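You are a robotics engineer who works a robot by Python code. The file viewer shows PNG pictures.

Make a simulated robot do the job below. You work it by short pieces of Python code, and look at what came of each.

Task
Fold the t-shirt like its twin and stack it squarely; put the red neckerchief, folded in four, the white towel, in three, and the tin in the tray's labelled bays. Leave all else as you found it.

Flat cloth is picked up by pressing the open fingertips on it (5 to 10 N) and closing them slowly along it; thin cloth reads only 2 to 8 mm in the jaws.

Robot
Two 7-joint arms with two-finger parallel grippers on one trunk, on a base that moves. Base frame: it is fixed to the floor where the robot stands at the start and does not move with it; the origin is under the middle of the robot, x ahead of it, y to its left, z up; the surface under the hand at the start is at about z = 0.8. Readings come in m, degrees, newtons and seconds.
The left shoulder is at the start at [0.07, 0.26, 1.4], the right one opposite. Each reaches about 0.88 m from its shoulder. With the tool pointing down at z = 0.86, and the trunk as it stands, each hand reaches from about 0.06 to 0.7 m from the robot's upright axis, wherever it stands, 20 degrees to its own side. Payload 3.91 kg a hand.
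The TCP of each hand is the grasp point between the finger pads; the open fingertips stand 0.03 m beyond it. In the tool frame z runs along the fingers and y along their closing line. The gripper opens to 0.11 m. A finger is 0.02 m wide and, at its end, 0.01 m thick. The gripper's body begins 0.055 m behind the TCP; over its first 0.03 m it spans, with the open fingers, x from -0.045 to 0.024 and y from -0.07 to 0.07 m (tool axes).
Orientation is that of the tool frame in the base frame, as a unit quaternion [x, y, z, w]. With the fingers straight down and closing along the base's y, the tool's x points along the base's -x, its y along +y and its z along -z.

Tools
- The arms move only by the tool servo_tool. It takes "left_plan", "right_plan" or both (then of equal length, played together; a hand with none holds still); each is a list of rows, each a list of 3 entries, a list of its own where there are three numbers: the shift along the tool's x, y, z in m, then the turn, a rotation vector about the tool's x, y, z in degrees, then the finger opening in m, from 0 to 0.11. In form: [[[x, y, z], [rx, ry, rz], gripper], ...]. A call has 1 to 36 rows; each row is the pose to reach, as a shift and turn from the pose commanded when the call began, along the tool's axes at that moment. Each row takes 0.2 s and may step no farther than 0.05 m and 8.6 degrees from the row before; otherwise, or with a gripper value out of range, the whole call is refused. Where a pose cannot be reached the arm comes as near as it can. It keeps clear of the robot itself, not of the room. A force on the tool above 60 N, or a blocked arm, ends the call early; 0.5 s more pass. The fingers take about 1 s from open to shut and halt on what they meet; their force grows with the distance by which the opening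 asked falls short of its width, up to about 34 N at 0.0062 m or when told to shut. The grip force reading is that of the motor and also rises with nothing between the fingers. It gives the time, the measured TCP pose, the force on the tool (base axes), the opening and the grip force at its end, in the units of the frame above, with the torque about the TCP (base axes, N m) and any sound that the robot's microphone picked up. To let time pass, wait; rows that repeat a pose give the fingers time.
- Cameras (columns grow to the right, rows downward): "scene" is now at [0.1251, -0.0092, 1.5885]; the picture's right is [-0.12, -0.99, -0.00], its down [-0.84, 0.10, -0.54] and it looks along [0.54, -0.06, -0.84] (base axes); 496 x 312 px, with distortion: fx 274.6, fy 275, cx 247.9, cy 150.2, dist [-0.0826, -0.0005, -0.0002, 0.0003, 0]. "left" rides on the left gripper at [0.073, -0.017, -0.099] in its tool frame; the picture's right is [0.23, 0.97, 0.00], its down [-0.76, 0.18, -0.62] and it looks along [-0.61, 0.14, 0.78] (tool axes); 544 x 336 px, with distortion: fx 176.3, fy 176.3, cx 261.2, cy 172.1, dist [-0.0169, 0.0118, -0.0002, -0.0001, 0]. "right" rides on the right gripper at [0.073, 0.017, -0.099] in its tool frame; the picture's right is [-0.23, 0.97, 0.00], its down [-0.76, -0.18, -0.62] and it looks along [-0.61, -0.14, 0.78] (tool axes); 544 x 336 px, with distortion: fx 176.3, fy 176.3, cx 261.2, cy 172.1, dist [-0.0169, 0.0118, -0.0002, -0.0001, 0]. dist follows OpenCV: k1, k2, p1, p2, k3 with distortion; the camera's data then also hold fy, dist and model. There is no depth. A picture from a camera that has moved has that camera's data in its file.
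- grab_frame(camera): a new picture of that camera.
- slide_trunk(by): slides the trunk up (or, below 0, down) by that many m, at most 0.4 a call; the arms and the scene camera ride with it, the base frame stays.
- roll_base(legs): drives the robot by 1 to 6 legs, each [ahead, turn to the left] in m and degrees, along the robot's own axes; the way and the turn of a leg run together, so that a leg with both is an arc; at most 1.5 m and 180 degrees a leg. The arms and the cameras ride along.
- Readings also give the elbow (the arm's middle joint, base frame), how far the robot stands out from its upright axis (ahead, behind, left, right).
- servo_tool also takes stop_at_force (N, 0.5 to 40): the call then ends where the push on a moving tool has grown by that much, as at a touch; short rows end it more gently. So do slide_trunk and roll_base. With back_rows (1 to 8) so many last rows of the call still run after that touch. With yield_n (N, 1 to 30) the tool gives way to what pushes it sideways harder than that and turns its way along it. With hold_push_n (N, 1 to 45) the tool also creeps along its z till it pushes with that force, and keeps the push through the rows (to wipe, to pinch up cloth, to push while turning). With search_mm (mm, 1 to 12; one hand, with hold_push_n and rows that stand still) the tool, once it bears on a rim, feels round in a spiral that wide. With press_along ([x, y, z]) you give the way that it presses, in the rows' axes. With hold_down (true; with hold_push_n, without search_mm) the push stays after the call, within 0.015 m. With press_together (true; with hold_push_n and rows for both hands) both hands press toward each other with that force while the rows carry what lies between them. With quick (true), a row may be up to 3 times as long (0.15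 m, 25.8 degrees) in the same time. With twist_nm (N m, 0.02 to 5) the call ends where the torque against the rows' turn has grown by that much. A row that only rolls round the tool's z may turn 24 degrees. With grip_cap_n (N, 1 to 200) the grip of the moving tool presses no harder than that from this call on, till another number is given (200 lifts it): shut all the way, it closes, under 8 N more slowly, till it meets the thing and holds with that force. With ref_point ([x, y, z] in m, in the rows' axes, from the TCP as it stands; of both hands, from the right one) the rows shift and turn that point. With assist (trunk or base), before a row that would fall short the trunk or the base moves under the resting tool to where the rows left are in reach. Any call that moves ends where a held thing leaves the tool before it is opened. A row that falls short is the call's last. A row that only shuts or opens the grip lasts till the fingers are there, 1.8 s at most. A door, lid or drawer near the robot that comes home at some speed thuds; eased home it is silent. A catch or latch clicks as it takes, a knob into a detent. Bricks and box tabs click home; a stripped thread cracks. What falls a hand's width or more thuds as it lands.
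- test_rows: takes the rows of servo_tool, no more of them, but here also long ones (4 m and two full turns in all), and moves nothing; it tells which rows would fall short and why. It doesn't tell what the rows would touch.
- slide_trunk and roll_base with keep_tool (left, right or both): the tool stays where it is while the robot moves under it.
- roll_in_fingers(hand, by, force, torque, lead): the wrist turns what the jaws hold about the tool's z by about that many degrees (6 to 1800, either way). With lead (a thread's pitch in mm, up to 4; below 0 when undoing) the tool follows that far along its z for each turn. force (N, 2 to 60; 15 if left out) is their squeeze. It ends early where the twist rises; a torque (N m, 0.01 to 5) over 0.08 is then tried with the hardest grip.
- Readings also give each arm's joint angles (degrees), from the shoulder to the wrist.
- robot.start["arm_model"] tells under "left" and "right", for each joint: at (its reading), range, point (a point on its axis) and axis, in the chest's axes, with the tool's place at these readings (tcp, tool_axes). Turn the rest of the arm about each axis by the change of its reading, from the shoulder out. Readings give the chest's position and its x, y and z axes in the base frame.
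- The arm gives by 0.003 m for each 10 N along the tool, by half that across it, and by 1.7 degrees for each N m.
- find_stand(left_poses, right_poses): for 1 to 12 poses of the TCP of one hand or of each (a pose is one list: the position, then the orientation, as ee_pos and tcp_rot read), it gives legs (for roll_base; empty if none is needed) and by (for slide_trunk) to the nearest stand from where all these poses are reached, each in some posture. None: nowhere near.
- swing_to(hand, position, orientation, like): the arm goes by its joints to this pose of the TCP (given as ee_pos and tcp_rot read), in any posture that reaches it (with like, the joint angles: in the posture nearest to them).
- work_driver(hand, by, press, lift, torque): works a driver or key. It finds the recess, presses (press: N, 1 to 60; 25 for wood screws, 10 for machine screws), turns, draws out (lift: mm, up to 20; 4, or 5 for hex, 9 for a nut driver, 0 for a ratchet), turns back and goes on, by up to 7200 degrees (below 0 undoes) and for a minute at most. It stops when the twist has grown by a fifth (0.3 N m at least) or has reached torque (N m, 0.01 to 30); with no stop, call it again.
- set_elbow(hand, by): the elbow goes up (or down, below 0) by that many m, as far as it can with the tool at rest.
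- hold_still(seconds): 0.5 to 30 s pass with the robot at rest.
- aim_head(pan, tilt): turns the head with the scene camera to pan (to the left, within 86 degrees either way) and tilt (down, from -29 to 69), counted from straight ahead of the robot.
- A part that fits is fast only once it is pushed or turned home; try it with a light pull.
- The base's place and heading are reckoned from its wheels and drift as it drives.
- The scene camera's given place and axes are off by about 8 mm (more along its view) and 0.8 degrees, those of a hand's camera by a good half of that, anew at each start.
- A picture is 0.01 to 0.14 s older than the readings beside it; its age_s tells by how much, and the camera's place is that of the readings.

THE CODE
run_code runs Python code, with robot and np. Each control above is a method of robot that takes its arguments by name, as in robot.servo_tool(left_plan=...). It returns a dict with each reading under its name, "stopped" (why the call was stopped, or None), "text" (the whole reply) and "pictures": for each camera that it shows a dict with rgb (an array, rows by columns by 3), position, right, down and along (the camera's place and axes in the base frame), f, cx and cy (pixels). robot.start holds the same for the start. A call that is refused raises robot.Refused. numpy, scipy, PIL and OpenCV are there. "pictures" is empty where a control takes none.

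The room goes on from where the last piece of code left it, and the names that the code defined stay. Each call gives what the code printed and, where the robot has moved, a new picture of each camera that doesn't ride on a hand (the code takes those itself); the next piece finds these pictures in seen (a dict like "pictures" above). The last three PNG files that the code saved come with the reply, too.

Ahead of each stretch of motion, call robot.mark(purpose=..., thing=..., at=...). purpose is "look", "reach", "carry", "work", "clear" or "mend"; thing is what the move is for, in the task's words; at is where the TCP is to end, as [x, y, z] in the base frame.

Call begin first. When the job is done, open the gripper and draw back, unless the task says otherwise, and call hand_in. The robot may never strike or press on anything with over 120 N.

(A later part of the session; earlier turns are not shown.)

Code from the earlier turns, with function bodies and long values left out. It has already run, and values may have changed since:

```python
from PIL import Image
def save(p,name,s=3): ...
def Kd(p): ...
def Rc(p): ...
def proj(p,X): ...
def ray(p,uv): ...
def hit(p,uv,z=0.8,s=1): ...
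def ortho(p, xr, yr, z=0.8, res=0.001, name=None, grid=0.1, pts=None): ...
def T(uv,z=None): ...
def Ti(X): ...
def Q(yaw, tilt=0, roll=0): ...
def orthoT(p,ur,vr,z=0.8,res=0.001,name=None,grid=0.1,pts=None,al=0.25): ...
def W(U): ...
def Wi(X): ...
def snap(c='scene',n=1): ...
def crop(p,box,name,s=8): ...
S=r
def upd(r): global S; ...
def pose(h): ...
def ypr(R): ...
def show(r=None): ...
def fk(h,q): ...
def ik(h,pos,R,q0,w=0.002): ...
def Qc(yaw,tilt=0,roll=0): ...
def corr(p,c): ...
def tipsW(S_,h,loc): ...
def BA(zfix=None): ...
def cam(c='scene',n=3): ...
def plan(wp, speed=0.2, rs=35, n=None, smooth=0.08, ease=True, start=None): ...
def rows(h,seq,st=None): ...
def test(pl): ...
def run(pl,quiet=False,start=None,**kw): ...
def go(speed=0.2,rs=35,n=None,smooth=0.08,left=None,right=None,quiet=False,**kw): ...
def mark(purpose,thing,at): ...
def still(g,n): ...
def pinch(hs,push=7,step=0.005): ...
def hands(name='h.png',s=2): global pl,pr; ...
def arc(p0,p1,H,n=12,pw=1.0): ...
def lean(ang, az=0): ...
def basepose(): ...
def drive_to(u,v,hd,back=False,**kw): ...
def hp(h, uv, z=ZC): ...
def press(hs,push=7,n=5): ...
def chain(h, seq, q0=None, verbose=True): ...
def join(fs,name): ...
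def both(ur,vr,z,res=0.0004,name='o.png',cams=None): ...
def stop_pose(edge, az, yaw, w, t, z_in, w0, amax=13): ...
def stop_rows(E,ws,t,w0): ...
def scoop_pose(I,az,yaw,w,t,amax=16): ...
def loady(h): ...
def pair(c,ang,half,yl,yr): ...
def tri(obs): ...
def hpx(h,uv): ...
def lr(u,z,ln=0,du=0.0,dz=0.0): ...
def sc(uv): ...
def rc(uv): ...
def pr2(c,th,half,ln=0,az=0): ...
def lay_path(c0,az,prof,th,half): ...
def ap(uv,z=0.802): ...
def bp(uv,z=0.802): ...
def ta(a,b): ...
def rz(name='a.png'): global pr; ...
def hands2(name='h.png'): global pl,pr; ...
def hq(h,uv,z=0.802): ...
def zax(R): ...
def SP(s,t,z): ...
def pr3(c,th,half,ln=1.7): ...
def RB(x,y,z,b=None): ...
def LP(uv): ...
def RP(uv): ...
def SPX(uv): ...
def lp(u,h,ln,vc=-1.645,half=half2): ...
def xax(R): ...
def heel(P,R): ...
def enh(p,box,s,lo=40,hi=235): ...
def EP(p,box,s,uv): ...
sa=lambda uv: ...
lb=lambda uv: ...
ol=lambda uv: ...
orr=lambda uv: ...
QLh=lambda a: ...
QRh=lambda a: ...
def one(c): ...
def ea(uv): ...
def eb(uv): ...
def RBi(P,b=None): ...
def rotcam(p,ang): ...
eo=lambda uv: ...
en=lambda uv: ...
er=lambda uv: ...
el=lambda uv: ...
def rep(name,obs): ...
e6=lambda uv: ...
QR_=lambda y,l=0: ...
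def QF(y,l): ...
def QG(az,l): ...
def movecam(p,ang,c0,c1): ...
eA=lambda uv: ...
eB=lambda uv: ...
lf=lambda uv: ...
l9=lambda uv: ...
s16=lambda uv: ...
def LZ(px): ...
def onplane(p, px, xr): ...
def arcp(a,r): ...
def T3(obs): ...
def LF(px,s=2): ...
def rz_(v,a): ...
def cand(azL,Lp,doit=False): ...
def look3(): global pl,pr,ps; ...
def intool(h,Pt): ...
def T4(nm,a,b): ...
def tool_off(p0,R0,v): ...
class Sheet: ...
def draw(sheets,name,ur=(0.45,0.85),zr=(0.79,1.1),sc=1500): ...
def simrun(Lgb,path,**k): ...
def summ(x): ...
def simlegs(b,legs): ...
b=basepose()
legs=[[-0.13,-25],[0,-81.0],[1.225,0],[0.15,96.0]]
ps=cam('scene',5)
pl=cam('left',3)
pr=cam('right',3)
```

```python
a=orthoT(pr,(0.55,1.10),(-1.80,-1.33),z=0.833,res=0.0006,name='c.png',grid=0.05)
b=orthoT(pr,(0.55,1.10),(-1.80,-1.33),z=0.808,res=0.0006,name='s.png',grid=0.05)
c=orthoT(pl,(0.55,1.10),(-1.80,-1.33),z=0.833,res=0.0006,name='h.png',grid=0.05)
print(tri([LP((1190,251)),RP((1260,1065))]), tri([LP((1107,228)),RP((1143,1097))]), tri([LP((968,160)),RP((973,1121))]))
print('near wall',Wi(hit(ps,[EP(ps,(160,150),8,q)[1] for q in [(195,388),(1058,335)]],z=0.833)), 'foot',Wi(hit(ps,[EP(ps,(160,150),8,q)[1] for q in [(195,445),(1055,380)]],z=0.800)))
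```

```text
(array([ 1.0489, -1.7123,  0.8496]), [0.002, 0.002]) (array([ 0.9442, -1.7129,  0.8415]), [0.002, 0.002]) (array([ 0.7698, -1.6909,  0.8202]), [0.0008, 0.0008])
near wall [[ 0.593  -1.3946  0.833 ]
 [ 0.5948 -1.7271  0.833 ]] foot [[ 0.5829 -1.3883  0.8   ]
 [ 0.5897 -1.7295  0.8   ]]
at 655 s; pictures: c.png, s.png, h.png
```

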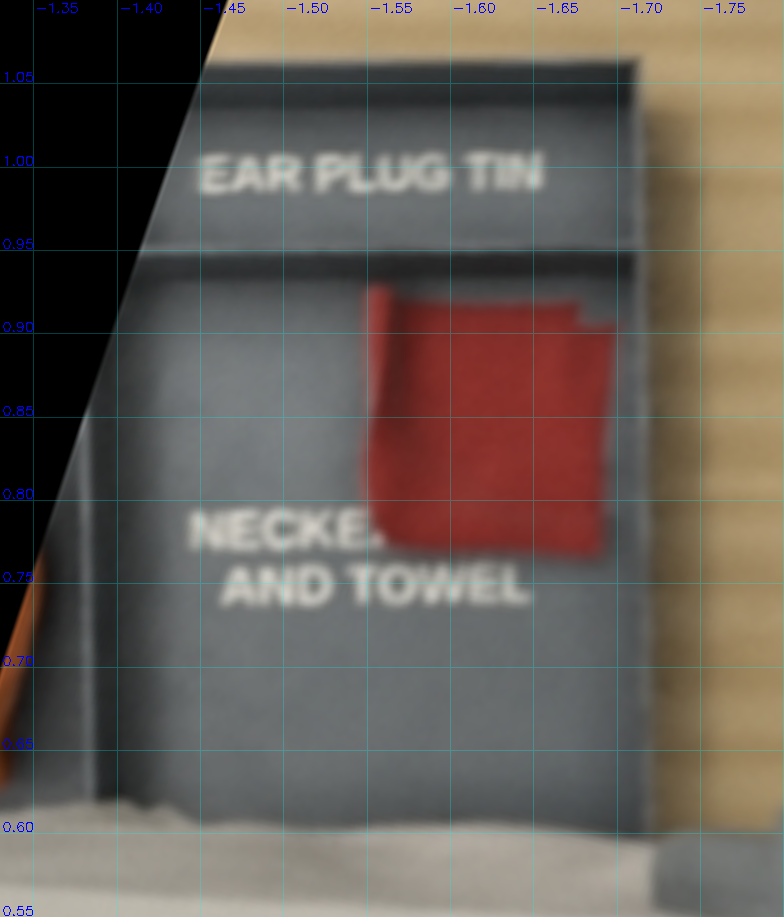

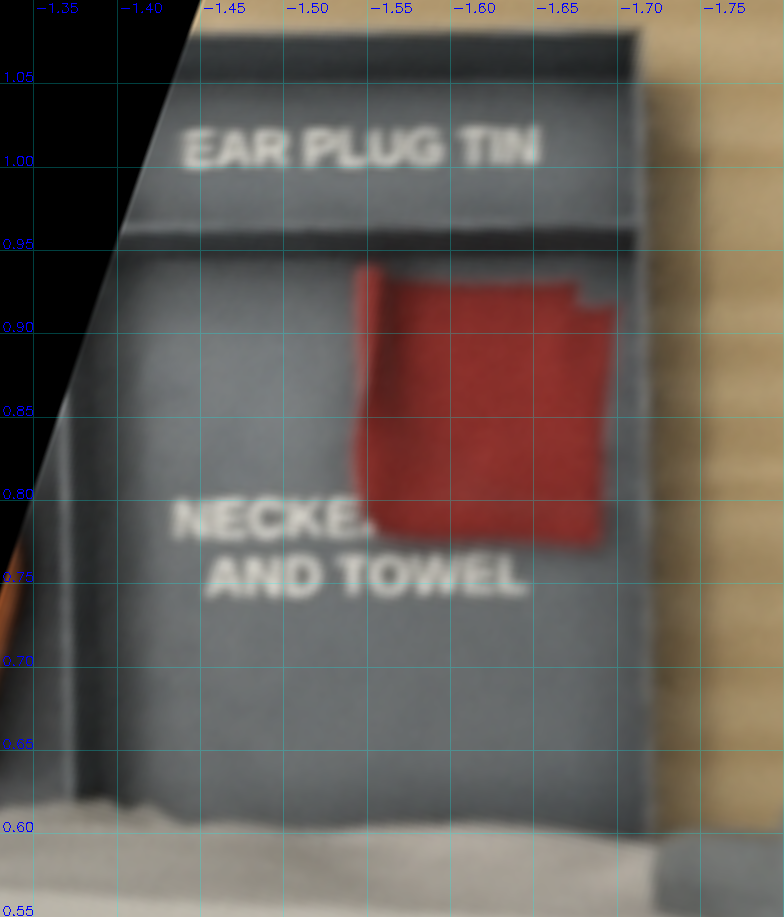

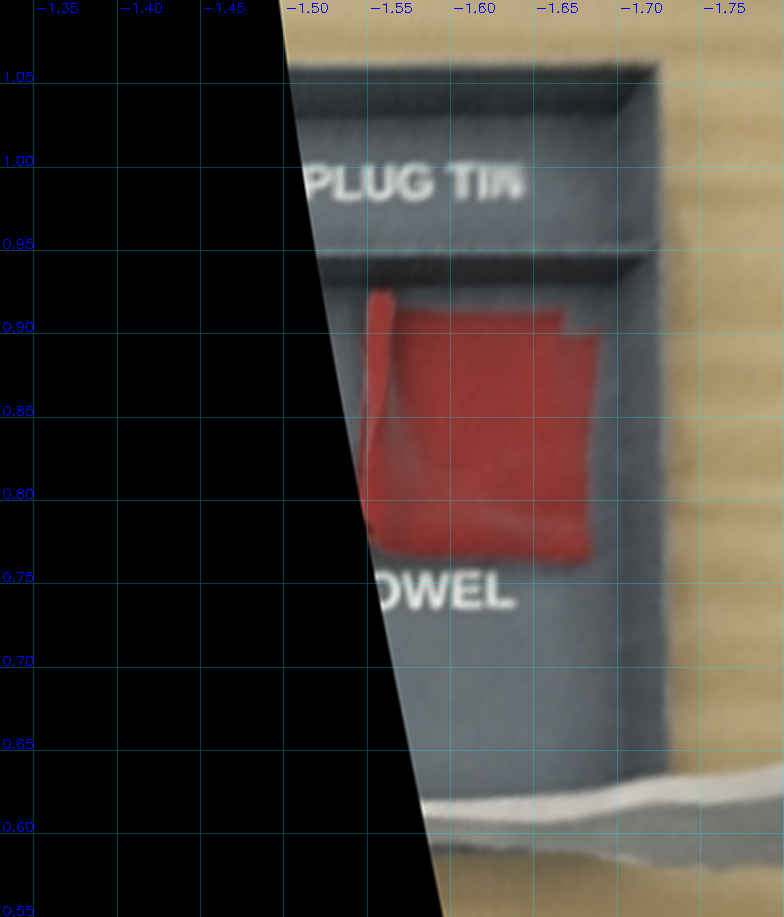

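```python
def via(p,P): return (p,proj(p,W(np.array(P,float))))
print(tri([via(pr,(0.594,-1.721,0.833)),EP(ps,(160,150),8,(1087,322))]))
TA=0.7; VC=-1.556; HALF=0.1345
def PP(u,z,ln=0,half=None,vc=None,g=0.0,ta=None):
    half=half or HALF; vc=VC if vc is None else vc; ta=TA if ta is None else ta
    d=np.array([-np.sin(np.radians(ta)),np.cos(np.radians(ta)),0])*half; c=np.array([u,vc,z])
    RL=lean(ln,ta)*lean(29,ta-90)*Q(ta-90); RR=lean(ln,ta)*lean(25,ta+90)*Q(ta+270)
    return (c+d,RL,g),(c-d,RR,g)
def wpp(lst,**k):
    P=[PP(*w,**k) for w in lst]; return {'left':[a for a,b in P],'right':[b for a,b in P]}
pathR=[(0.751,1.31,0),(0.701,1.285,0),(0.601,1.16,0),(0.686,1.10,0),(0.776,1.0,0),(0.686,0.94,15),(0.611,0.865,40)]
r=test(plan(wpp(pathR),speed=0.2))
```

```text
(array([ 0.5917, -1.7272,  0.857 ]), [0.0074, 0.0074])
test 25 every row is in reach
at 655 s; pictures: scene
```

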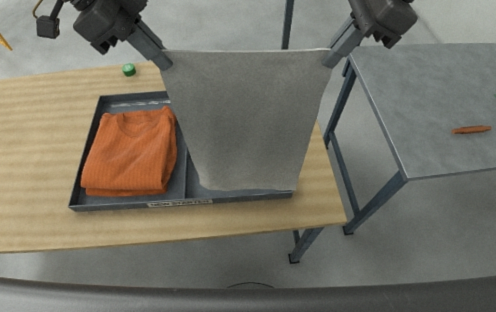

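```python
mark('carry','white towel',(0.748,VC,1.322))
p=plan(wpp([(0.68,1.358,0),(0.748,1.322,0)]),n=12,smooth=0.15)
r=test(p)
if 'every row' in r['text']: run(p)
def views(zo=0.808,ur=(0.52,0.86),vr=(-1.78,-1.33)):
    global ps,pl,pr
    ps=cam('scene',3); pl=cam('left',3); pr=cam('right',3)
    Image.fromarray(np.concatenate([pl['rgb'][:200,140:440],pr['rgb'][:200,140:440]],0)).resize((300*4,400*4),Image.LANCZOS).save('h.png')
    enh(ps,(150,70,340,230),7,10,220).save('s.png')
```

```text
test 12 every row is in reach
t 658.1 stopped None base [ 0.1369 -1.5697  1.4225] -3.4000000000000004
  left [ 0.7459 -1.4223  1.3224] ypr [-89.4  28.8   0.2] F [ 0.3 -0.3  0.1] w 0.0027 ff 34.2 elb [ 0.544 -1.148  1.531] q [109.8, 33.4, -98.8, 84.1, -67.4, 31.4, 63.6]
  right [ 0.7494 -1.6916  1.3221] ypr [-89.4 -25.1   0.2] F [-0.   0.6 -0.7] w 0.0027 ff 34.4 elb [ 0.518 -1.928  1.593] q [119.9, 15.4, -123.6, 77.3, -43.0, 44.4, -106.5]
   ["left joints allow a turn about the tool's z of: [260.0, -110.0]", "right joints allow a turn about the tool's z of: [300.0, -80.0]"]
at 658 s; pictures: scene
```

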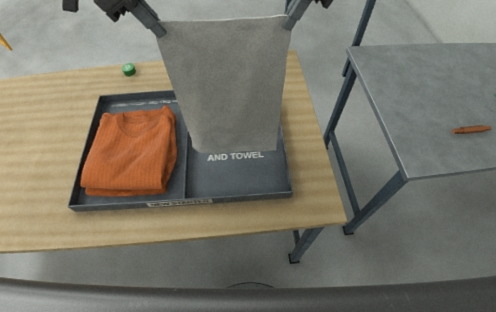

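```python
views()
```

```text
at 663 s; pictures: h.png, s.png
```

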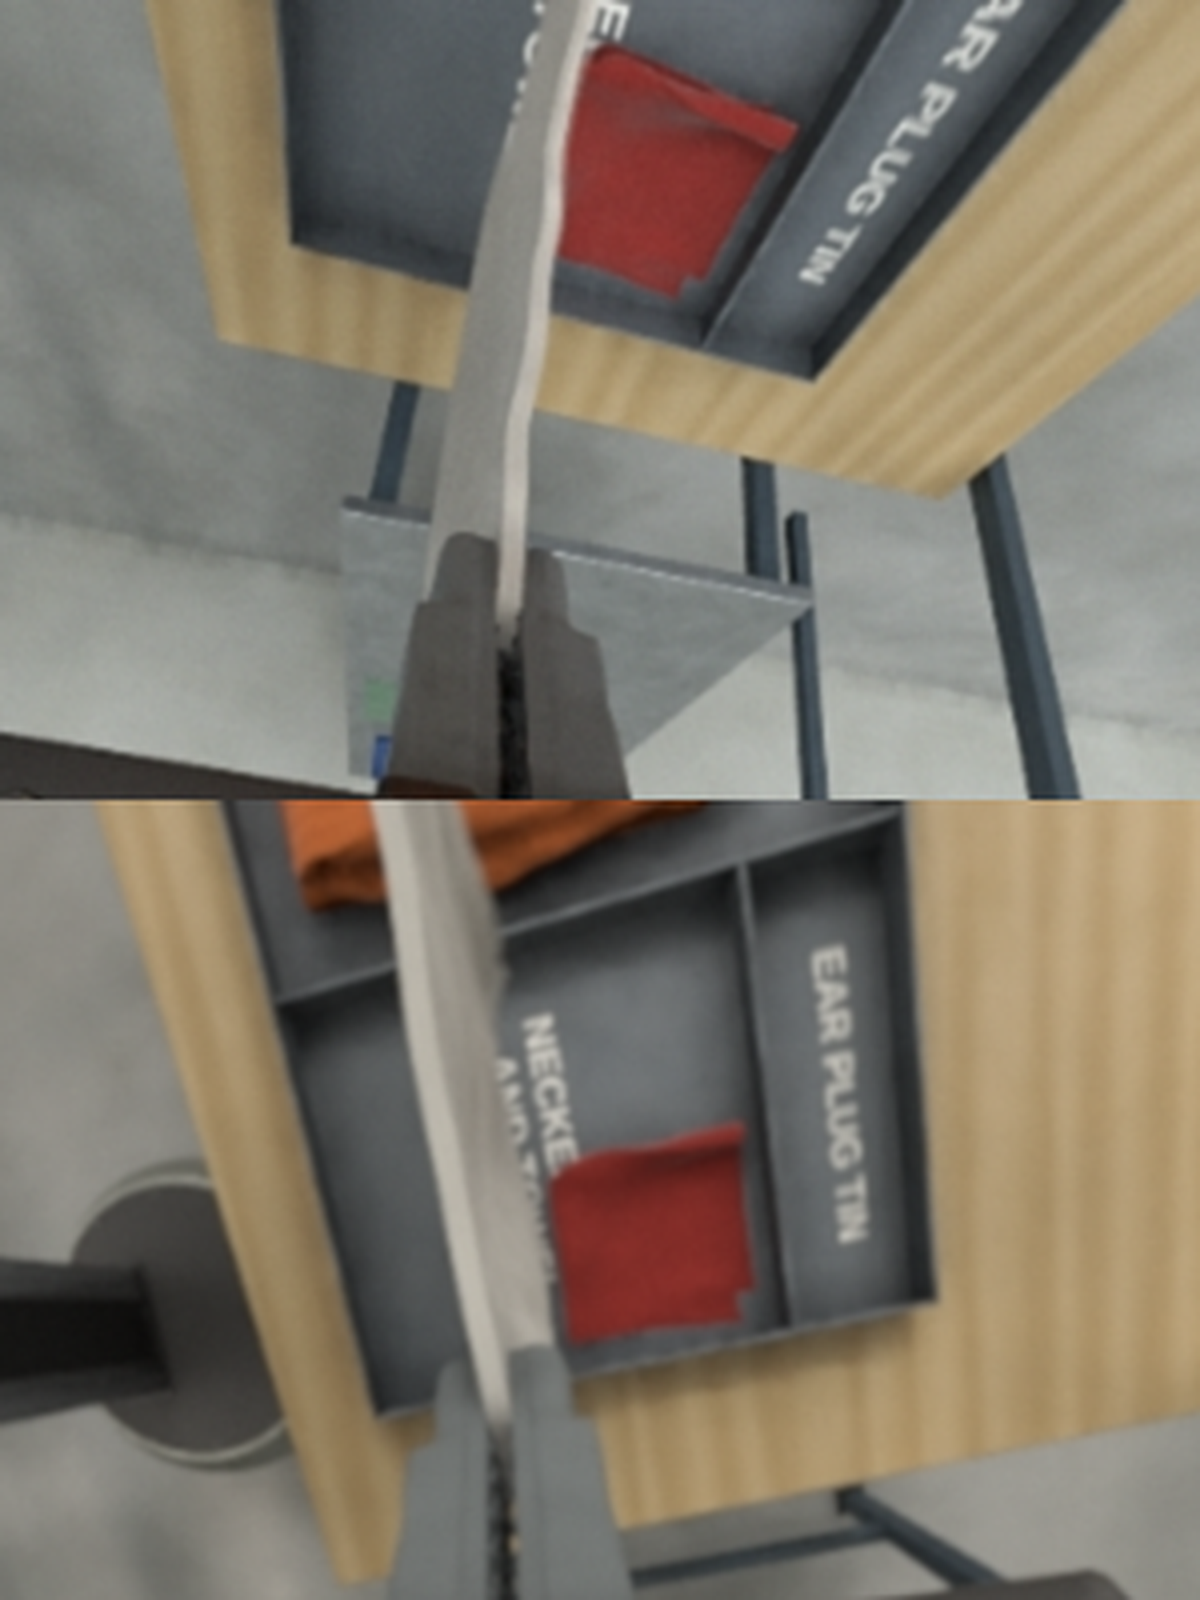

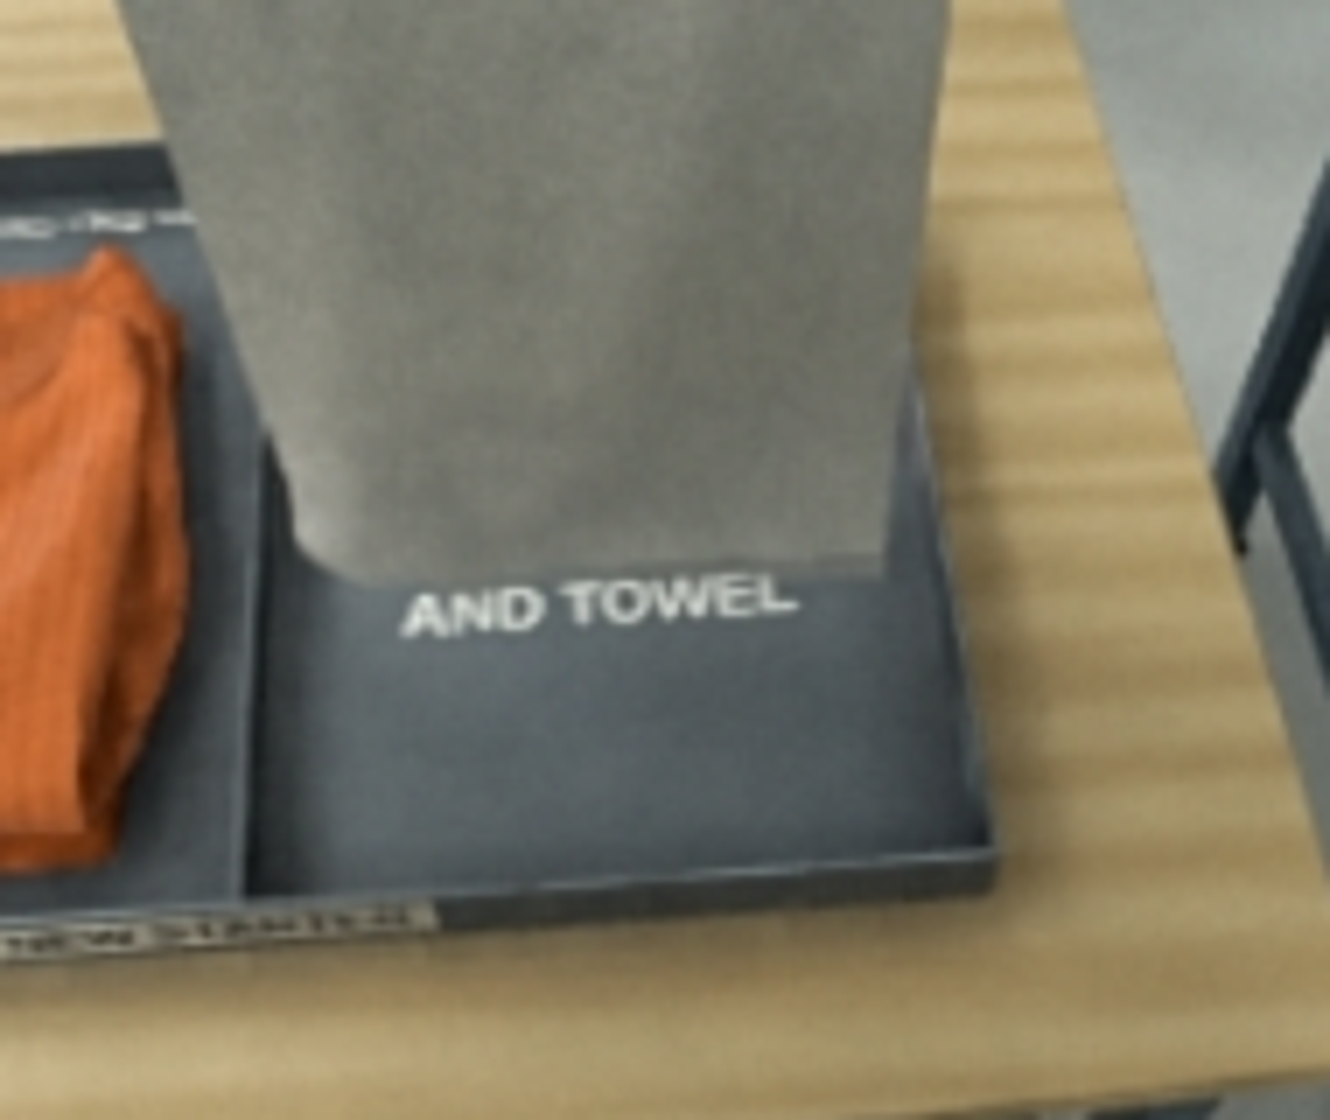

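```python
views()
def uplane(p,uv,u):
    d=ray(p,np.atleast_2d(uv)); a=Wi(p['position']); out=[]
    for v in d:
        b=Wi(p['position']+v); out.append(a+(b-a)*(u-a[0])/(b[0]-a[0]))
    return np.array(out).round(3)
g=ps['rgb'].astype(float).sum(2)
for c in (196,204,212,222,235,248,262,272):
    col=g[140:162,c]; k=np.argmin(np.diff(col)); print(c,140+k+.5,uplane(ps,[c,140+k+.5],0.748))
print(tri([ (pl,np.array([140+295/4,243/4])), (pr,np.array([140+378/4,(1418-800)/4])), EP(ps,(150,70),7,(997,850))]))
print(tri([ (pr,np.array([140+280/4,(1003-800)/4])), EP(ps,(150,70),7,(241,898))]))
```

```text
196 151.5 [[ 0.748 -1.429  0.85 ]]
204 153.5 [[ 0.748 -1.453  0.835]]
212 160.5 [[ 0.748 -1.474  0.786]]
222 159.5 [[ 0.748 -1.509  0.789]]
235 153.5 [[ 0.748 -1.556  0.824]]
248 157.5 [[ 0.748 -1.6    0.793]]
262 156.5 [[ 0.748 -1.649  0.795]]
272 150.5 [[ 0.748 -1.682  0.831]]
(array([ 0.5957, -1.7251,  0.8375]), [0.0018, 0.0034, 0.0024])
(array([ 0.5946, -1.392 ,  0.833 ]), [0.0031, 0.0031])
at 663 s; pictures: h.png, s.png
```

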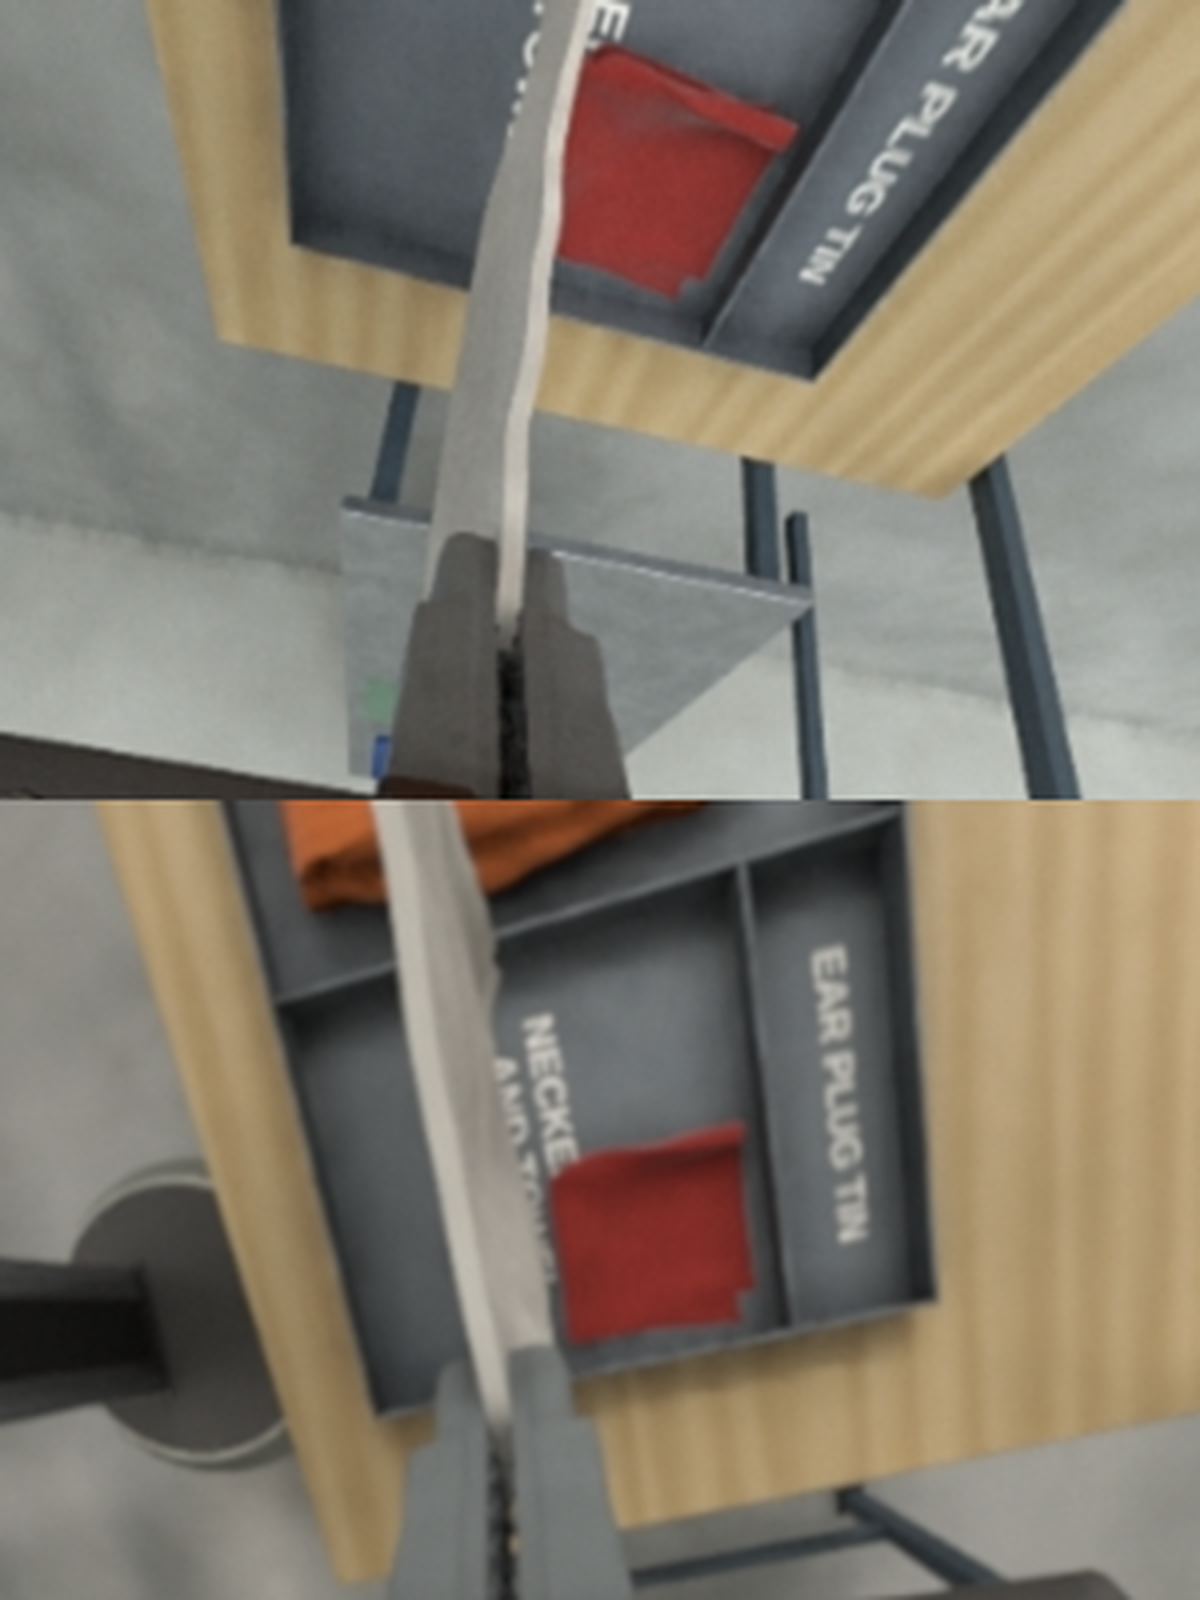

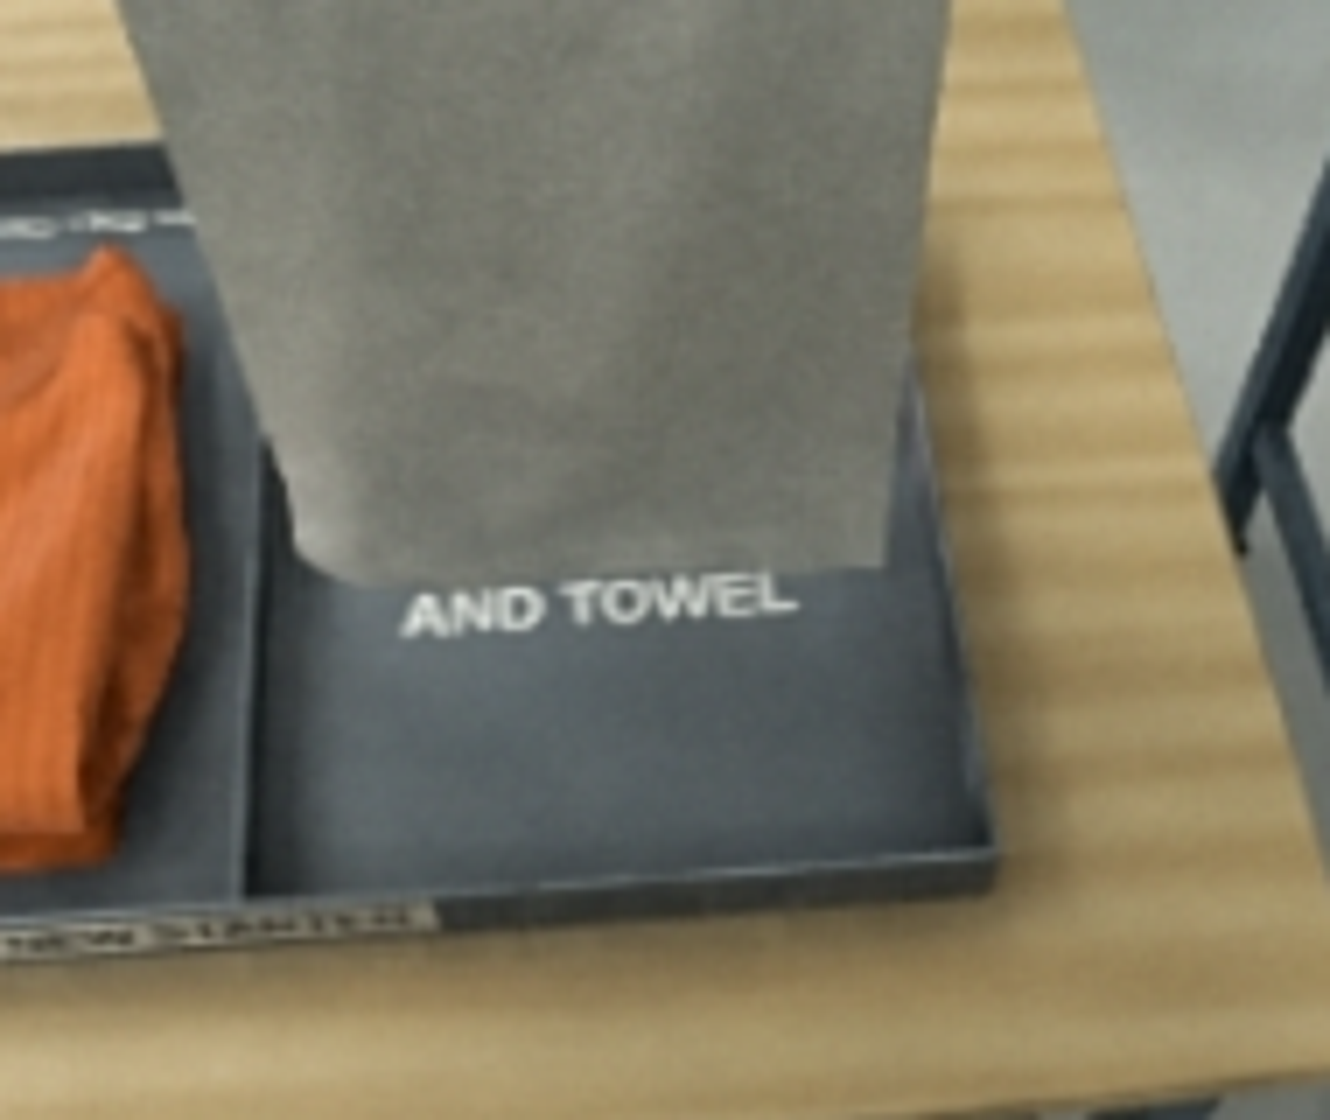

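```python
VC=-1.557
mark('work','white towel',(0.69,VC,1.272))
p=plan(wpp([(0.755,1.305,0),(0.750,1.296,0),(0.715,1.286,0),(0.69,1.272,0)]),speed=0.06,smooth=0.1)
run(p)
views()
```

```text
t 665.3 stopped None base [ 0.1368 -1.5697  1.4236] -3.4000000000000004
  left [ 0.6877 -1.4226  1.2721] ypr [-89.1  29.2  -0.3] F [ 0.4 -0.3  0.1] w 0.0027 ff 33.8 elb [ 0.532 -1.107  1.492] q [103.4, 40.8, -94.7, 102.2, -63.6, 21.7, 72.9]
  right [ 0.6916 -1.6914  1.2722] ypr [-89.3 -24.6  -0.4] F [ 0.3  0.4 -0.5] w 0.0027 ff 34.4 elb [ 0.512 -1.965  1.579] q [118.0, 21.4, -122.1, 94.7, -40.2, 31.7, -100.4]
   ["left joints allow a turn about the tool's z of: [260.0, -100.0]", "right joints allow a turn about the tool's z of: [280.0, -80.0]"]
at 666 s; pictures: scene, h.png, s.png
```

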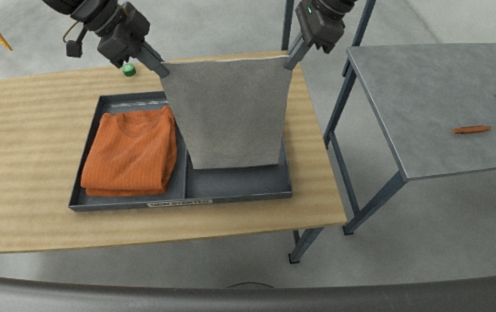

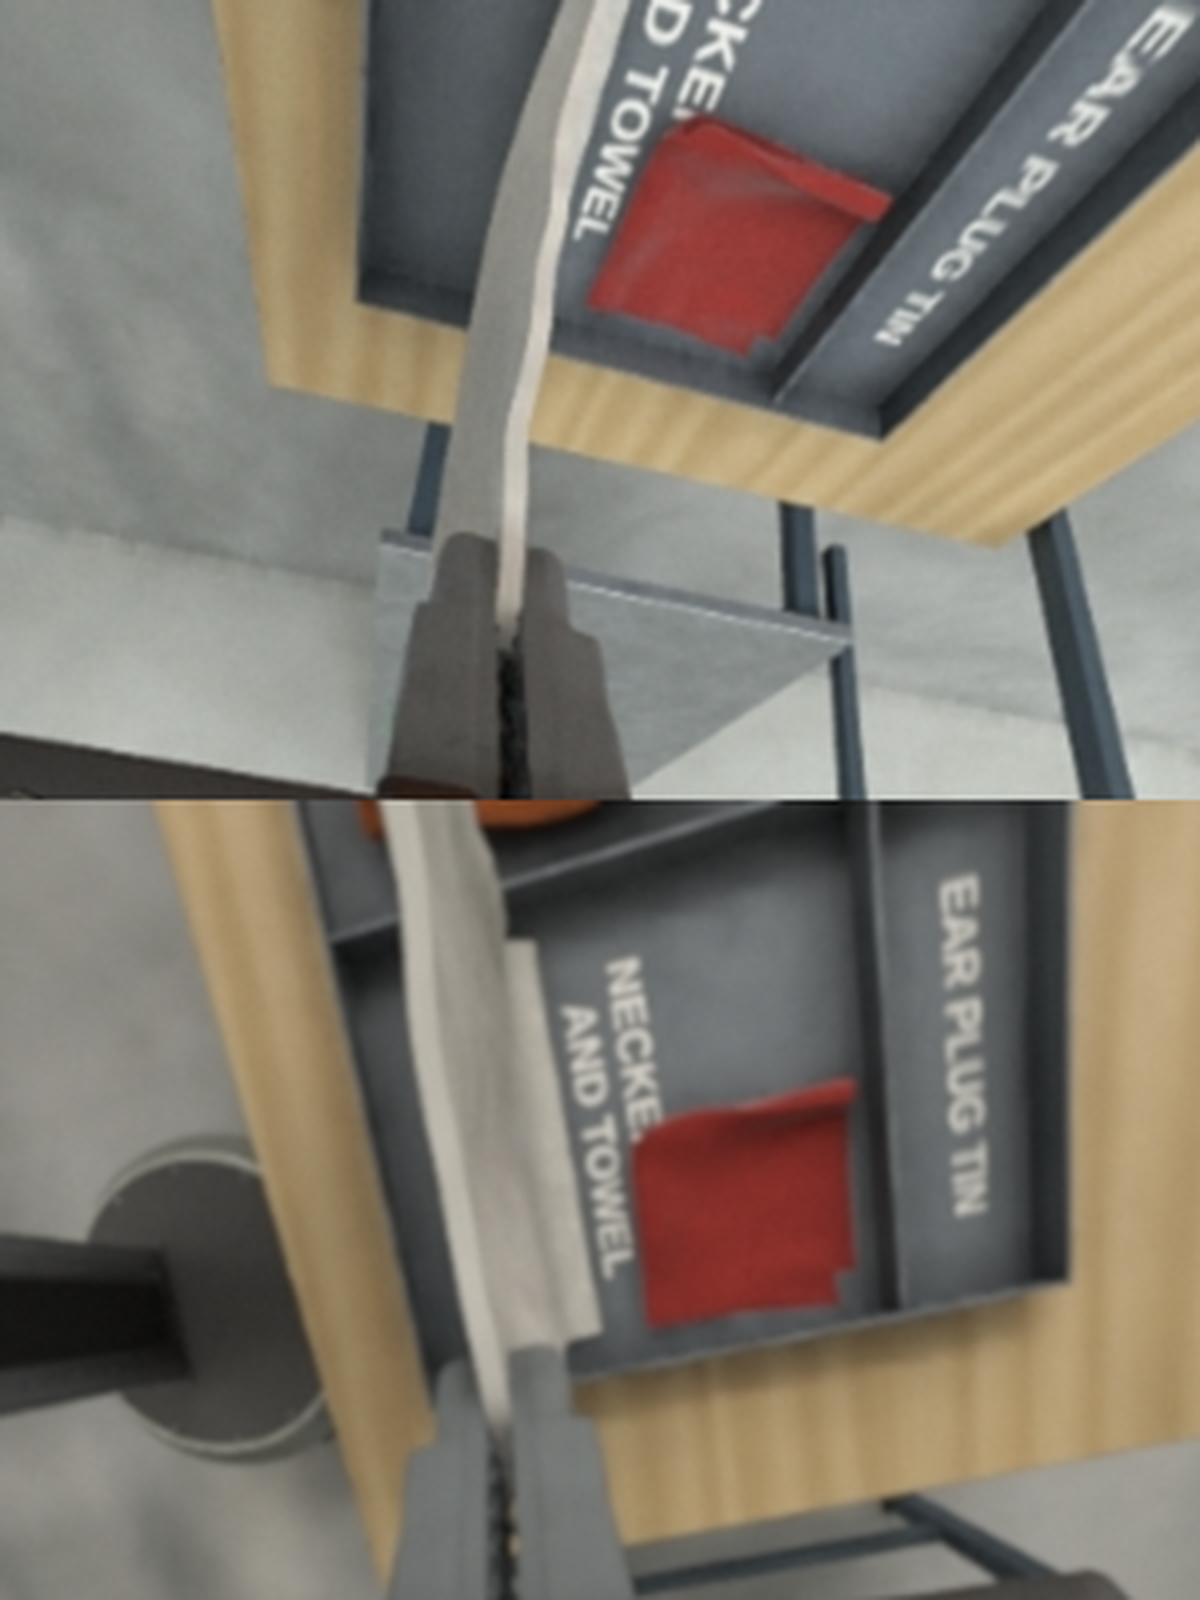

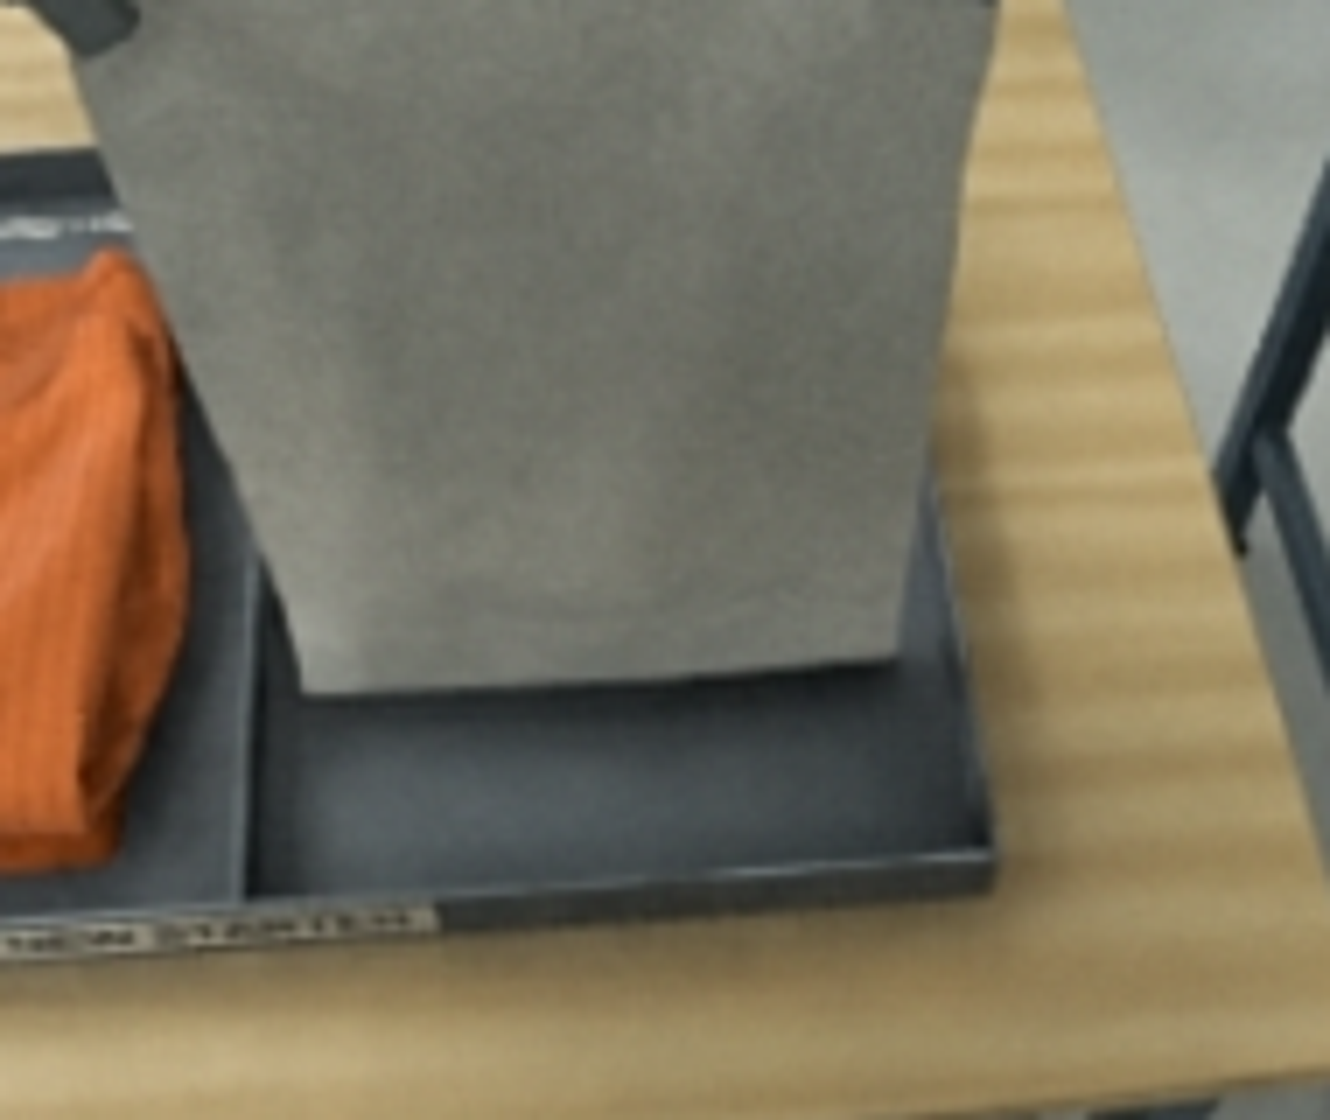

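```python
views()
def RH(px): return np.array([140+(px[0]+.5)/4-.5,(px[1]-800+.5)/4-.5])
def LH(px): return np.array([140+(px[0]+.5)/4-.5,(px[1]+.5)/4-.5])
def SS(px): return np.array([150+(px[0]+.5)/7-.5,70+(px[1]+.5)/7-.5])
print('edge',Wi(hit(pr,[RH((533,940)),RH((602,1333))],z=0.808)).round(3),'neck',Wi(hit(pr,[RH((648,1327)),RH((636,1150))],z=0.81)).round(3))
for z in (0.804,0.815,0.825): print(z,Wi(hit(ps,[SS((303,696)),SS((897,656))],z=z)).round(3))
def silh(x):
    c=Wi(ps['position']); m=np.min((x[:12,0]-c[0])/(c[2]-x[:12,1])); return c[0]+m*(c[2]-0.815)-0.002
hist=[(0.748,1.322,0),(0.755,1.305,0),(0.750,1.296,0),(0.715,1.286,0),(0.69,1.272,0)]
for Lg in (0.015,0.02,0.03):
  for mu in (0.3,0.5,0.8):
    s=Sheet(Lg,L=0.494,mu=mu,hand=(0.748,1.322),wall=(0.589,0.595,0.835))
    for w in hist[1:]: s.move(w,max(np.linalg.norm(np.array(w[:2])-s.hand[:2])/0.05,0.25))
    s.move(s.hand,0.6); print(Lg,mu,'edge %.3f silh %.3f'%(s.x[0,0],silh(s.x)))
```

```text
edge [[ 0.73  -1.409  0.808]
 [ 0.736 -1.689  0.808]] neck [[ 0.772 -1.691  0.81 ]
 [ 0.781 -1.561  0.81 ]]
0.804 [[ 0.709 -1.412  0.804]
 [ 0.713 -1.699  0.804]]
0.815 [[ 0.703 -1.414  0.815]
 [ 0.707 -1.698  0.815]]
0.825 [[ 0.697 -1.416  0.825]
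 [ 0.701 -1.696  0.825]]
0.015 0.3 edge 0.748 silh 0.712
0.015 0.5 edge 0.749 silh 0.713
0.015 0.8 edge 0.750 silh 0.714
0.02 0.3 edge 0.749 silh 0.713
0.02 0.5 edge 0.750 silh 0.714
0.02 0.8 edge 0.750 silh 0.714
0.03 0.3 edge 0.752 silh 0.744
0.03 0.5 edge 0.751 silh 0.744
0.03 0.8 edge 0.751 silh 0.744
at 666 s; pictures: h.png, s.png
```

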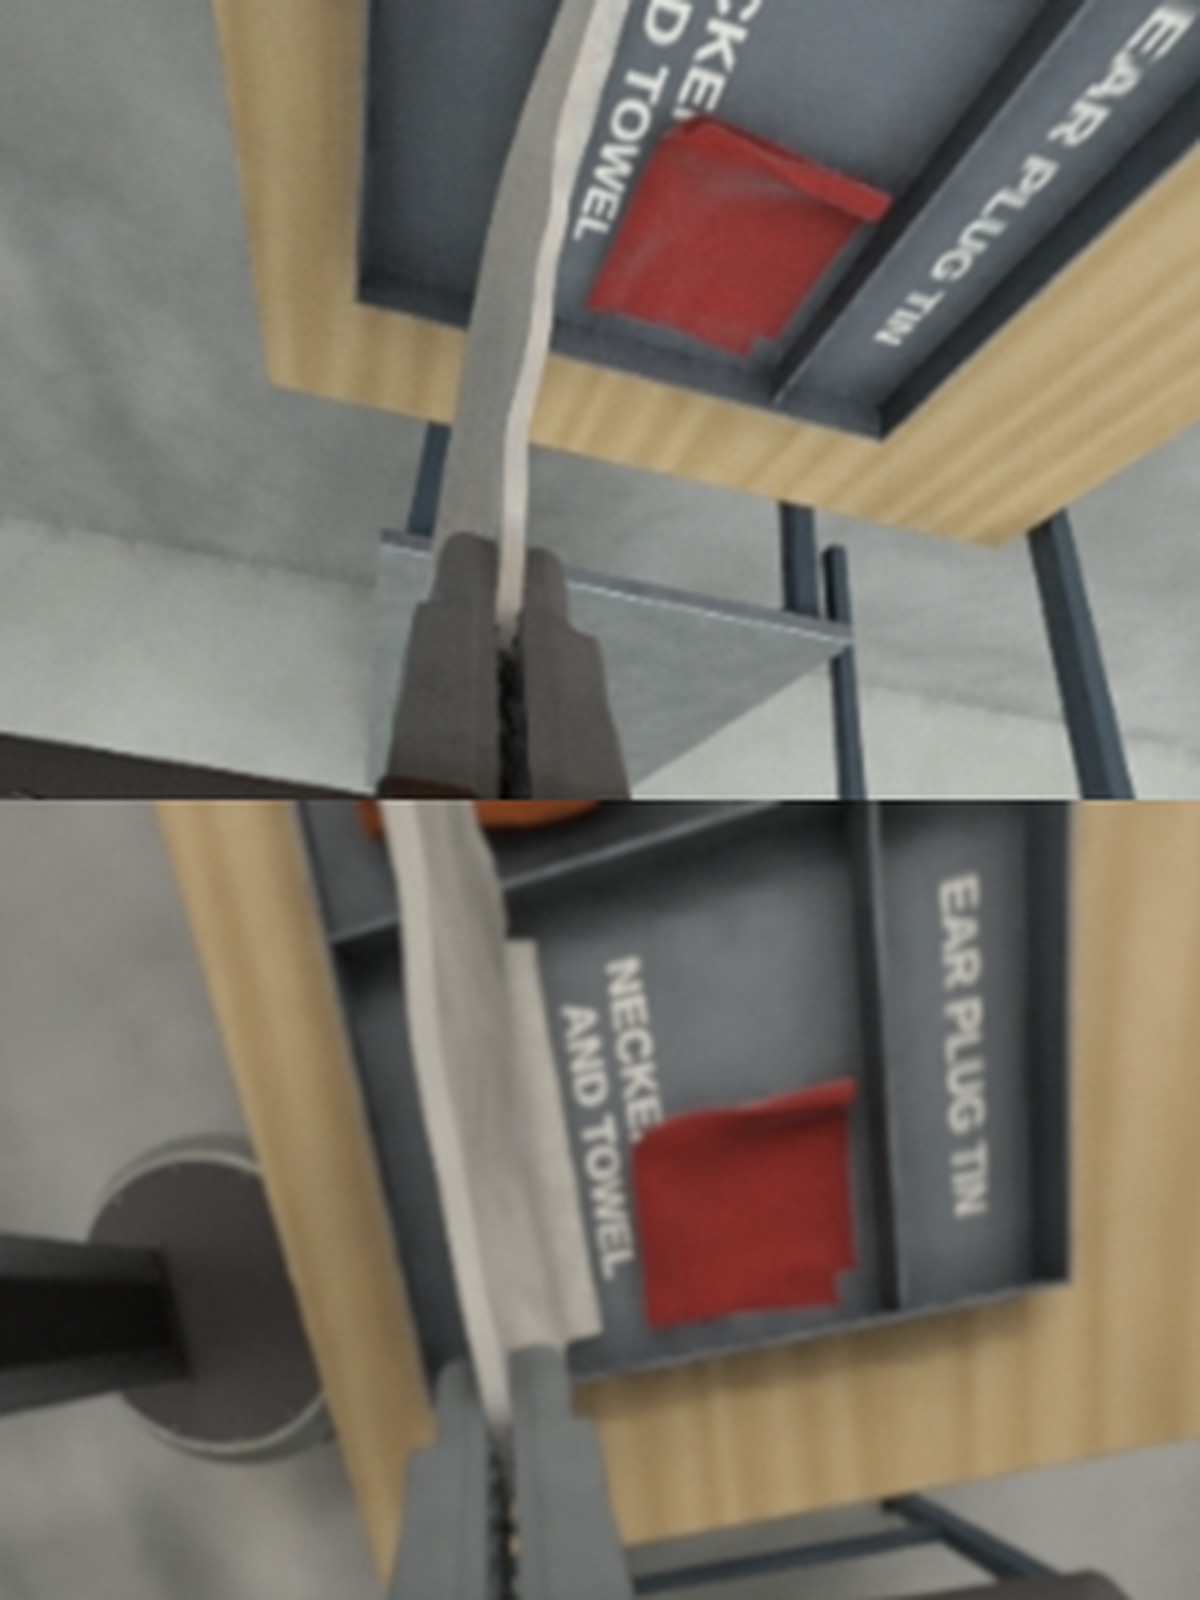

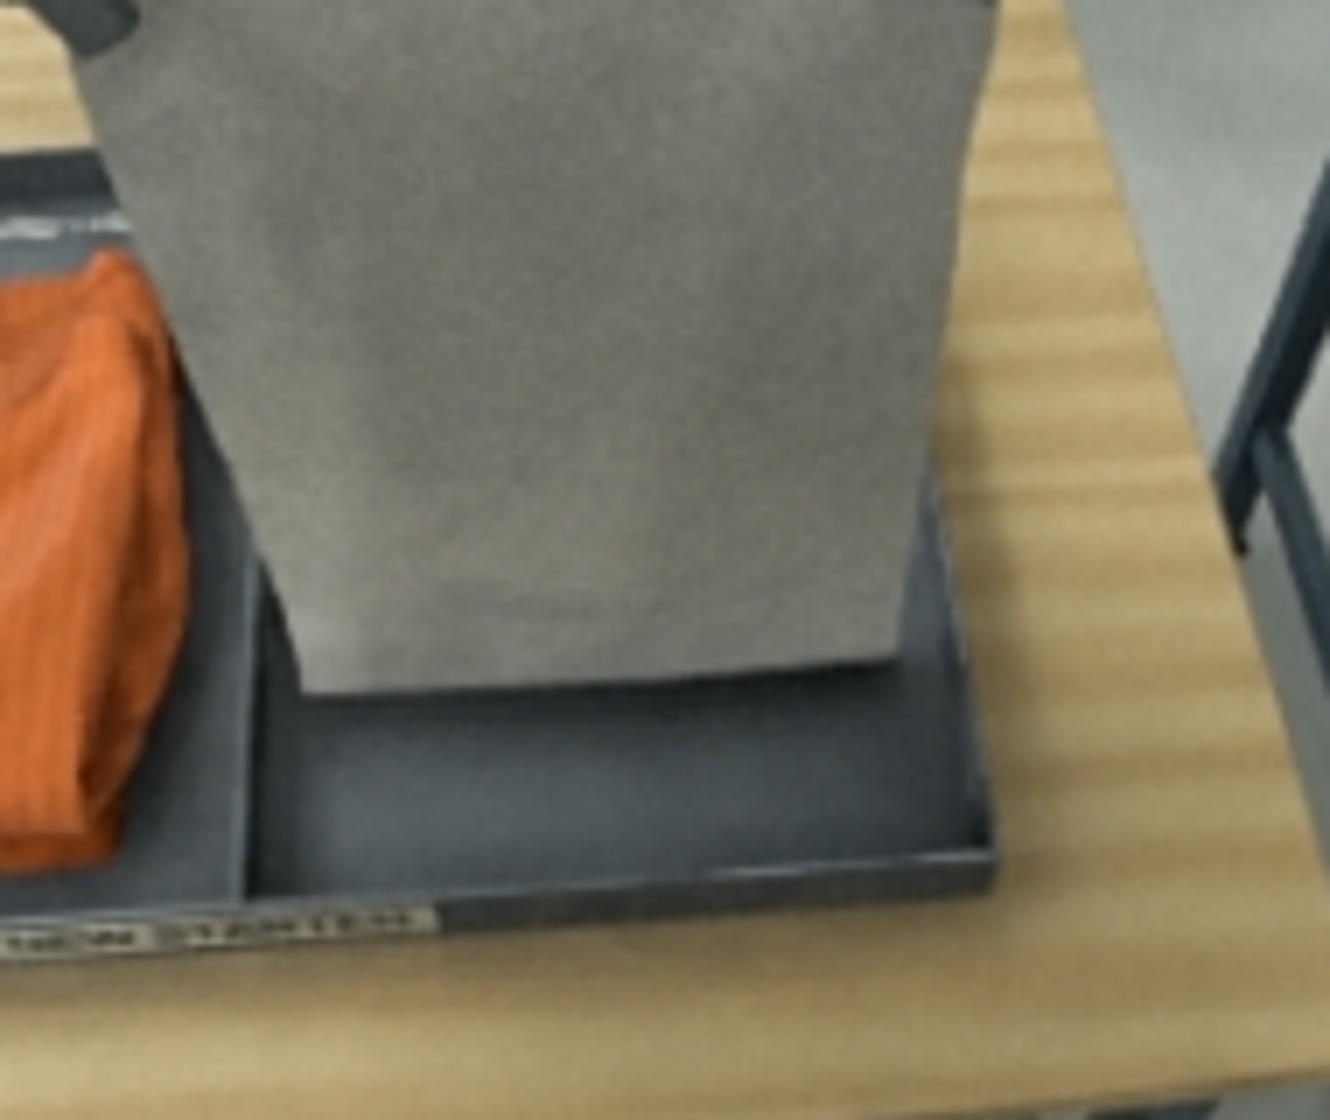

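```python
mark('mend','white towel',(0.763,VC,1.302))
p=plan(wpp([(0.705,1.29,0),(0.728,1.303,0),(0.763,1.302,0)]),n=12,smooth=0.1)
run(p,quiet=True)
mark('work','white towel',(0.70,VC,1.25))
p=plan(wpp([(0.762,1.296,0),(0.746,1.285,0),(0.726,1.272,0),(0.70,1.25,0)]),speed=0.06,smooth=0.1)
run(p)
views()
orthoT(pr,(0.55,0.96),(-1.76,-1.36),z=0.808,res=0.0005,name='c.png',grid=0.05)
```

```text
t 671.7 stopped None base [ 0.1368 -1.5699  1.4234] -3.4000000000000004
  left [ 0.6987 -1.4217  1.2498] ypr [-89.5  28.7   0.2] F [ 0.4 -0.4  0.2] w 0.0027 ff 34.1 elb [ 0.537 -1.112  1.482] q [101.5, 39.9, -96.3, 99.7, -62.3, 20.3, 70.1]
  right [ 0.7011 -1.6916  1.2499] ypr [-89.2 -25.1   0.2] F [ 0.1  0.7 -0.6] w 0.0027 ff 34.2 elb [ 0.521 -1.963  1.562] q [115.0, 21.1, -122.3, 92.9, -39.5, 29.9, -102.2]
   ["left joints allow a turn about the tool's z of: [250.0, -100.0]", "right joints allow a turn about the tool's z of: [290.0, -80.0]"]
at 674 s; pictures: scene, h.png, s.png, c.png
```

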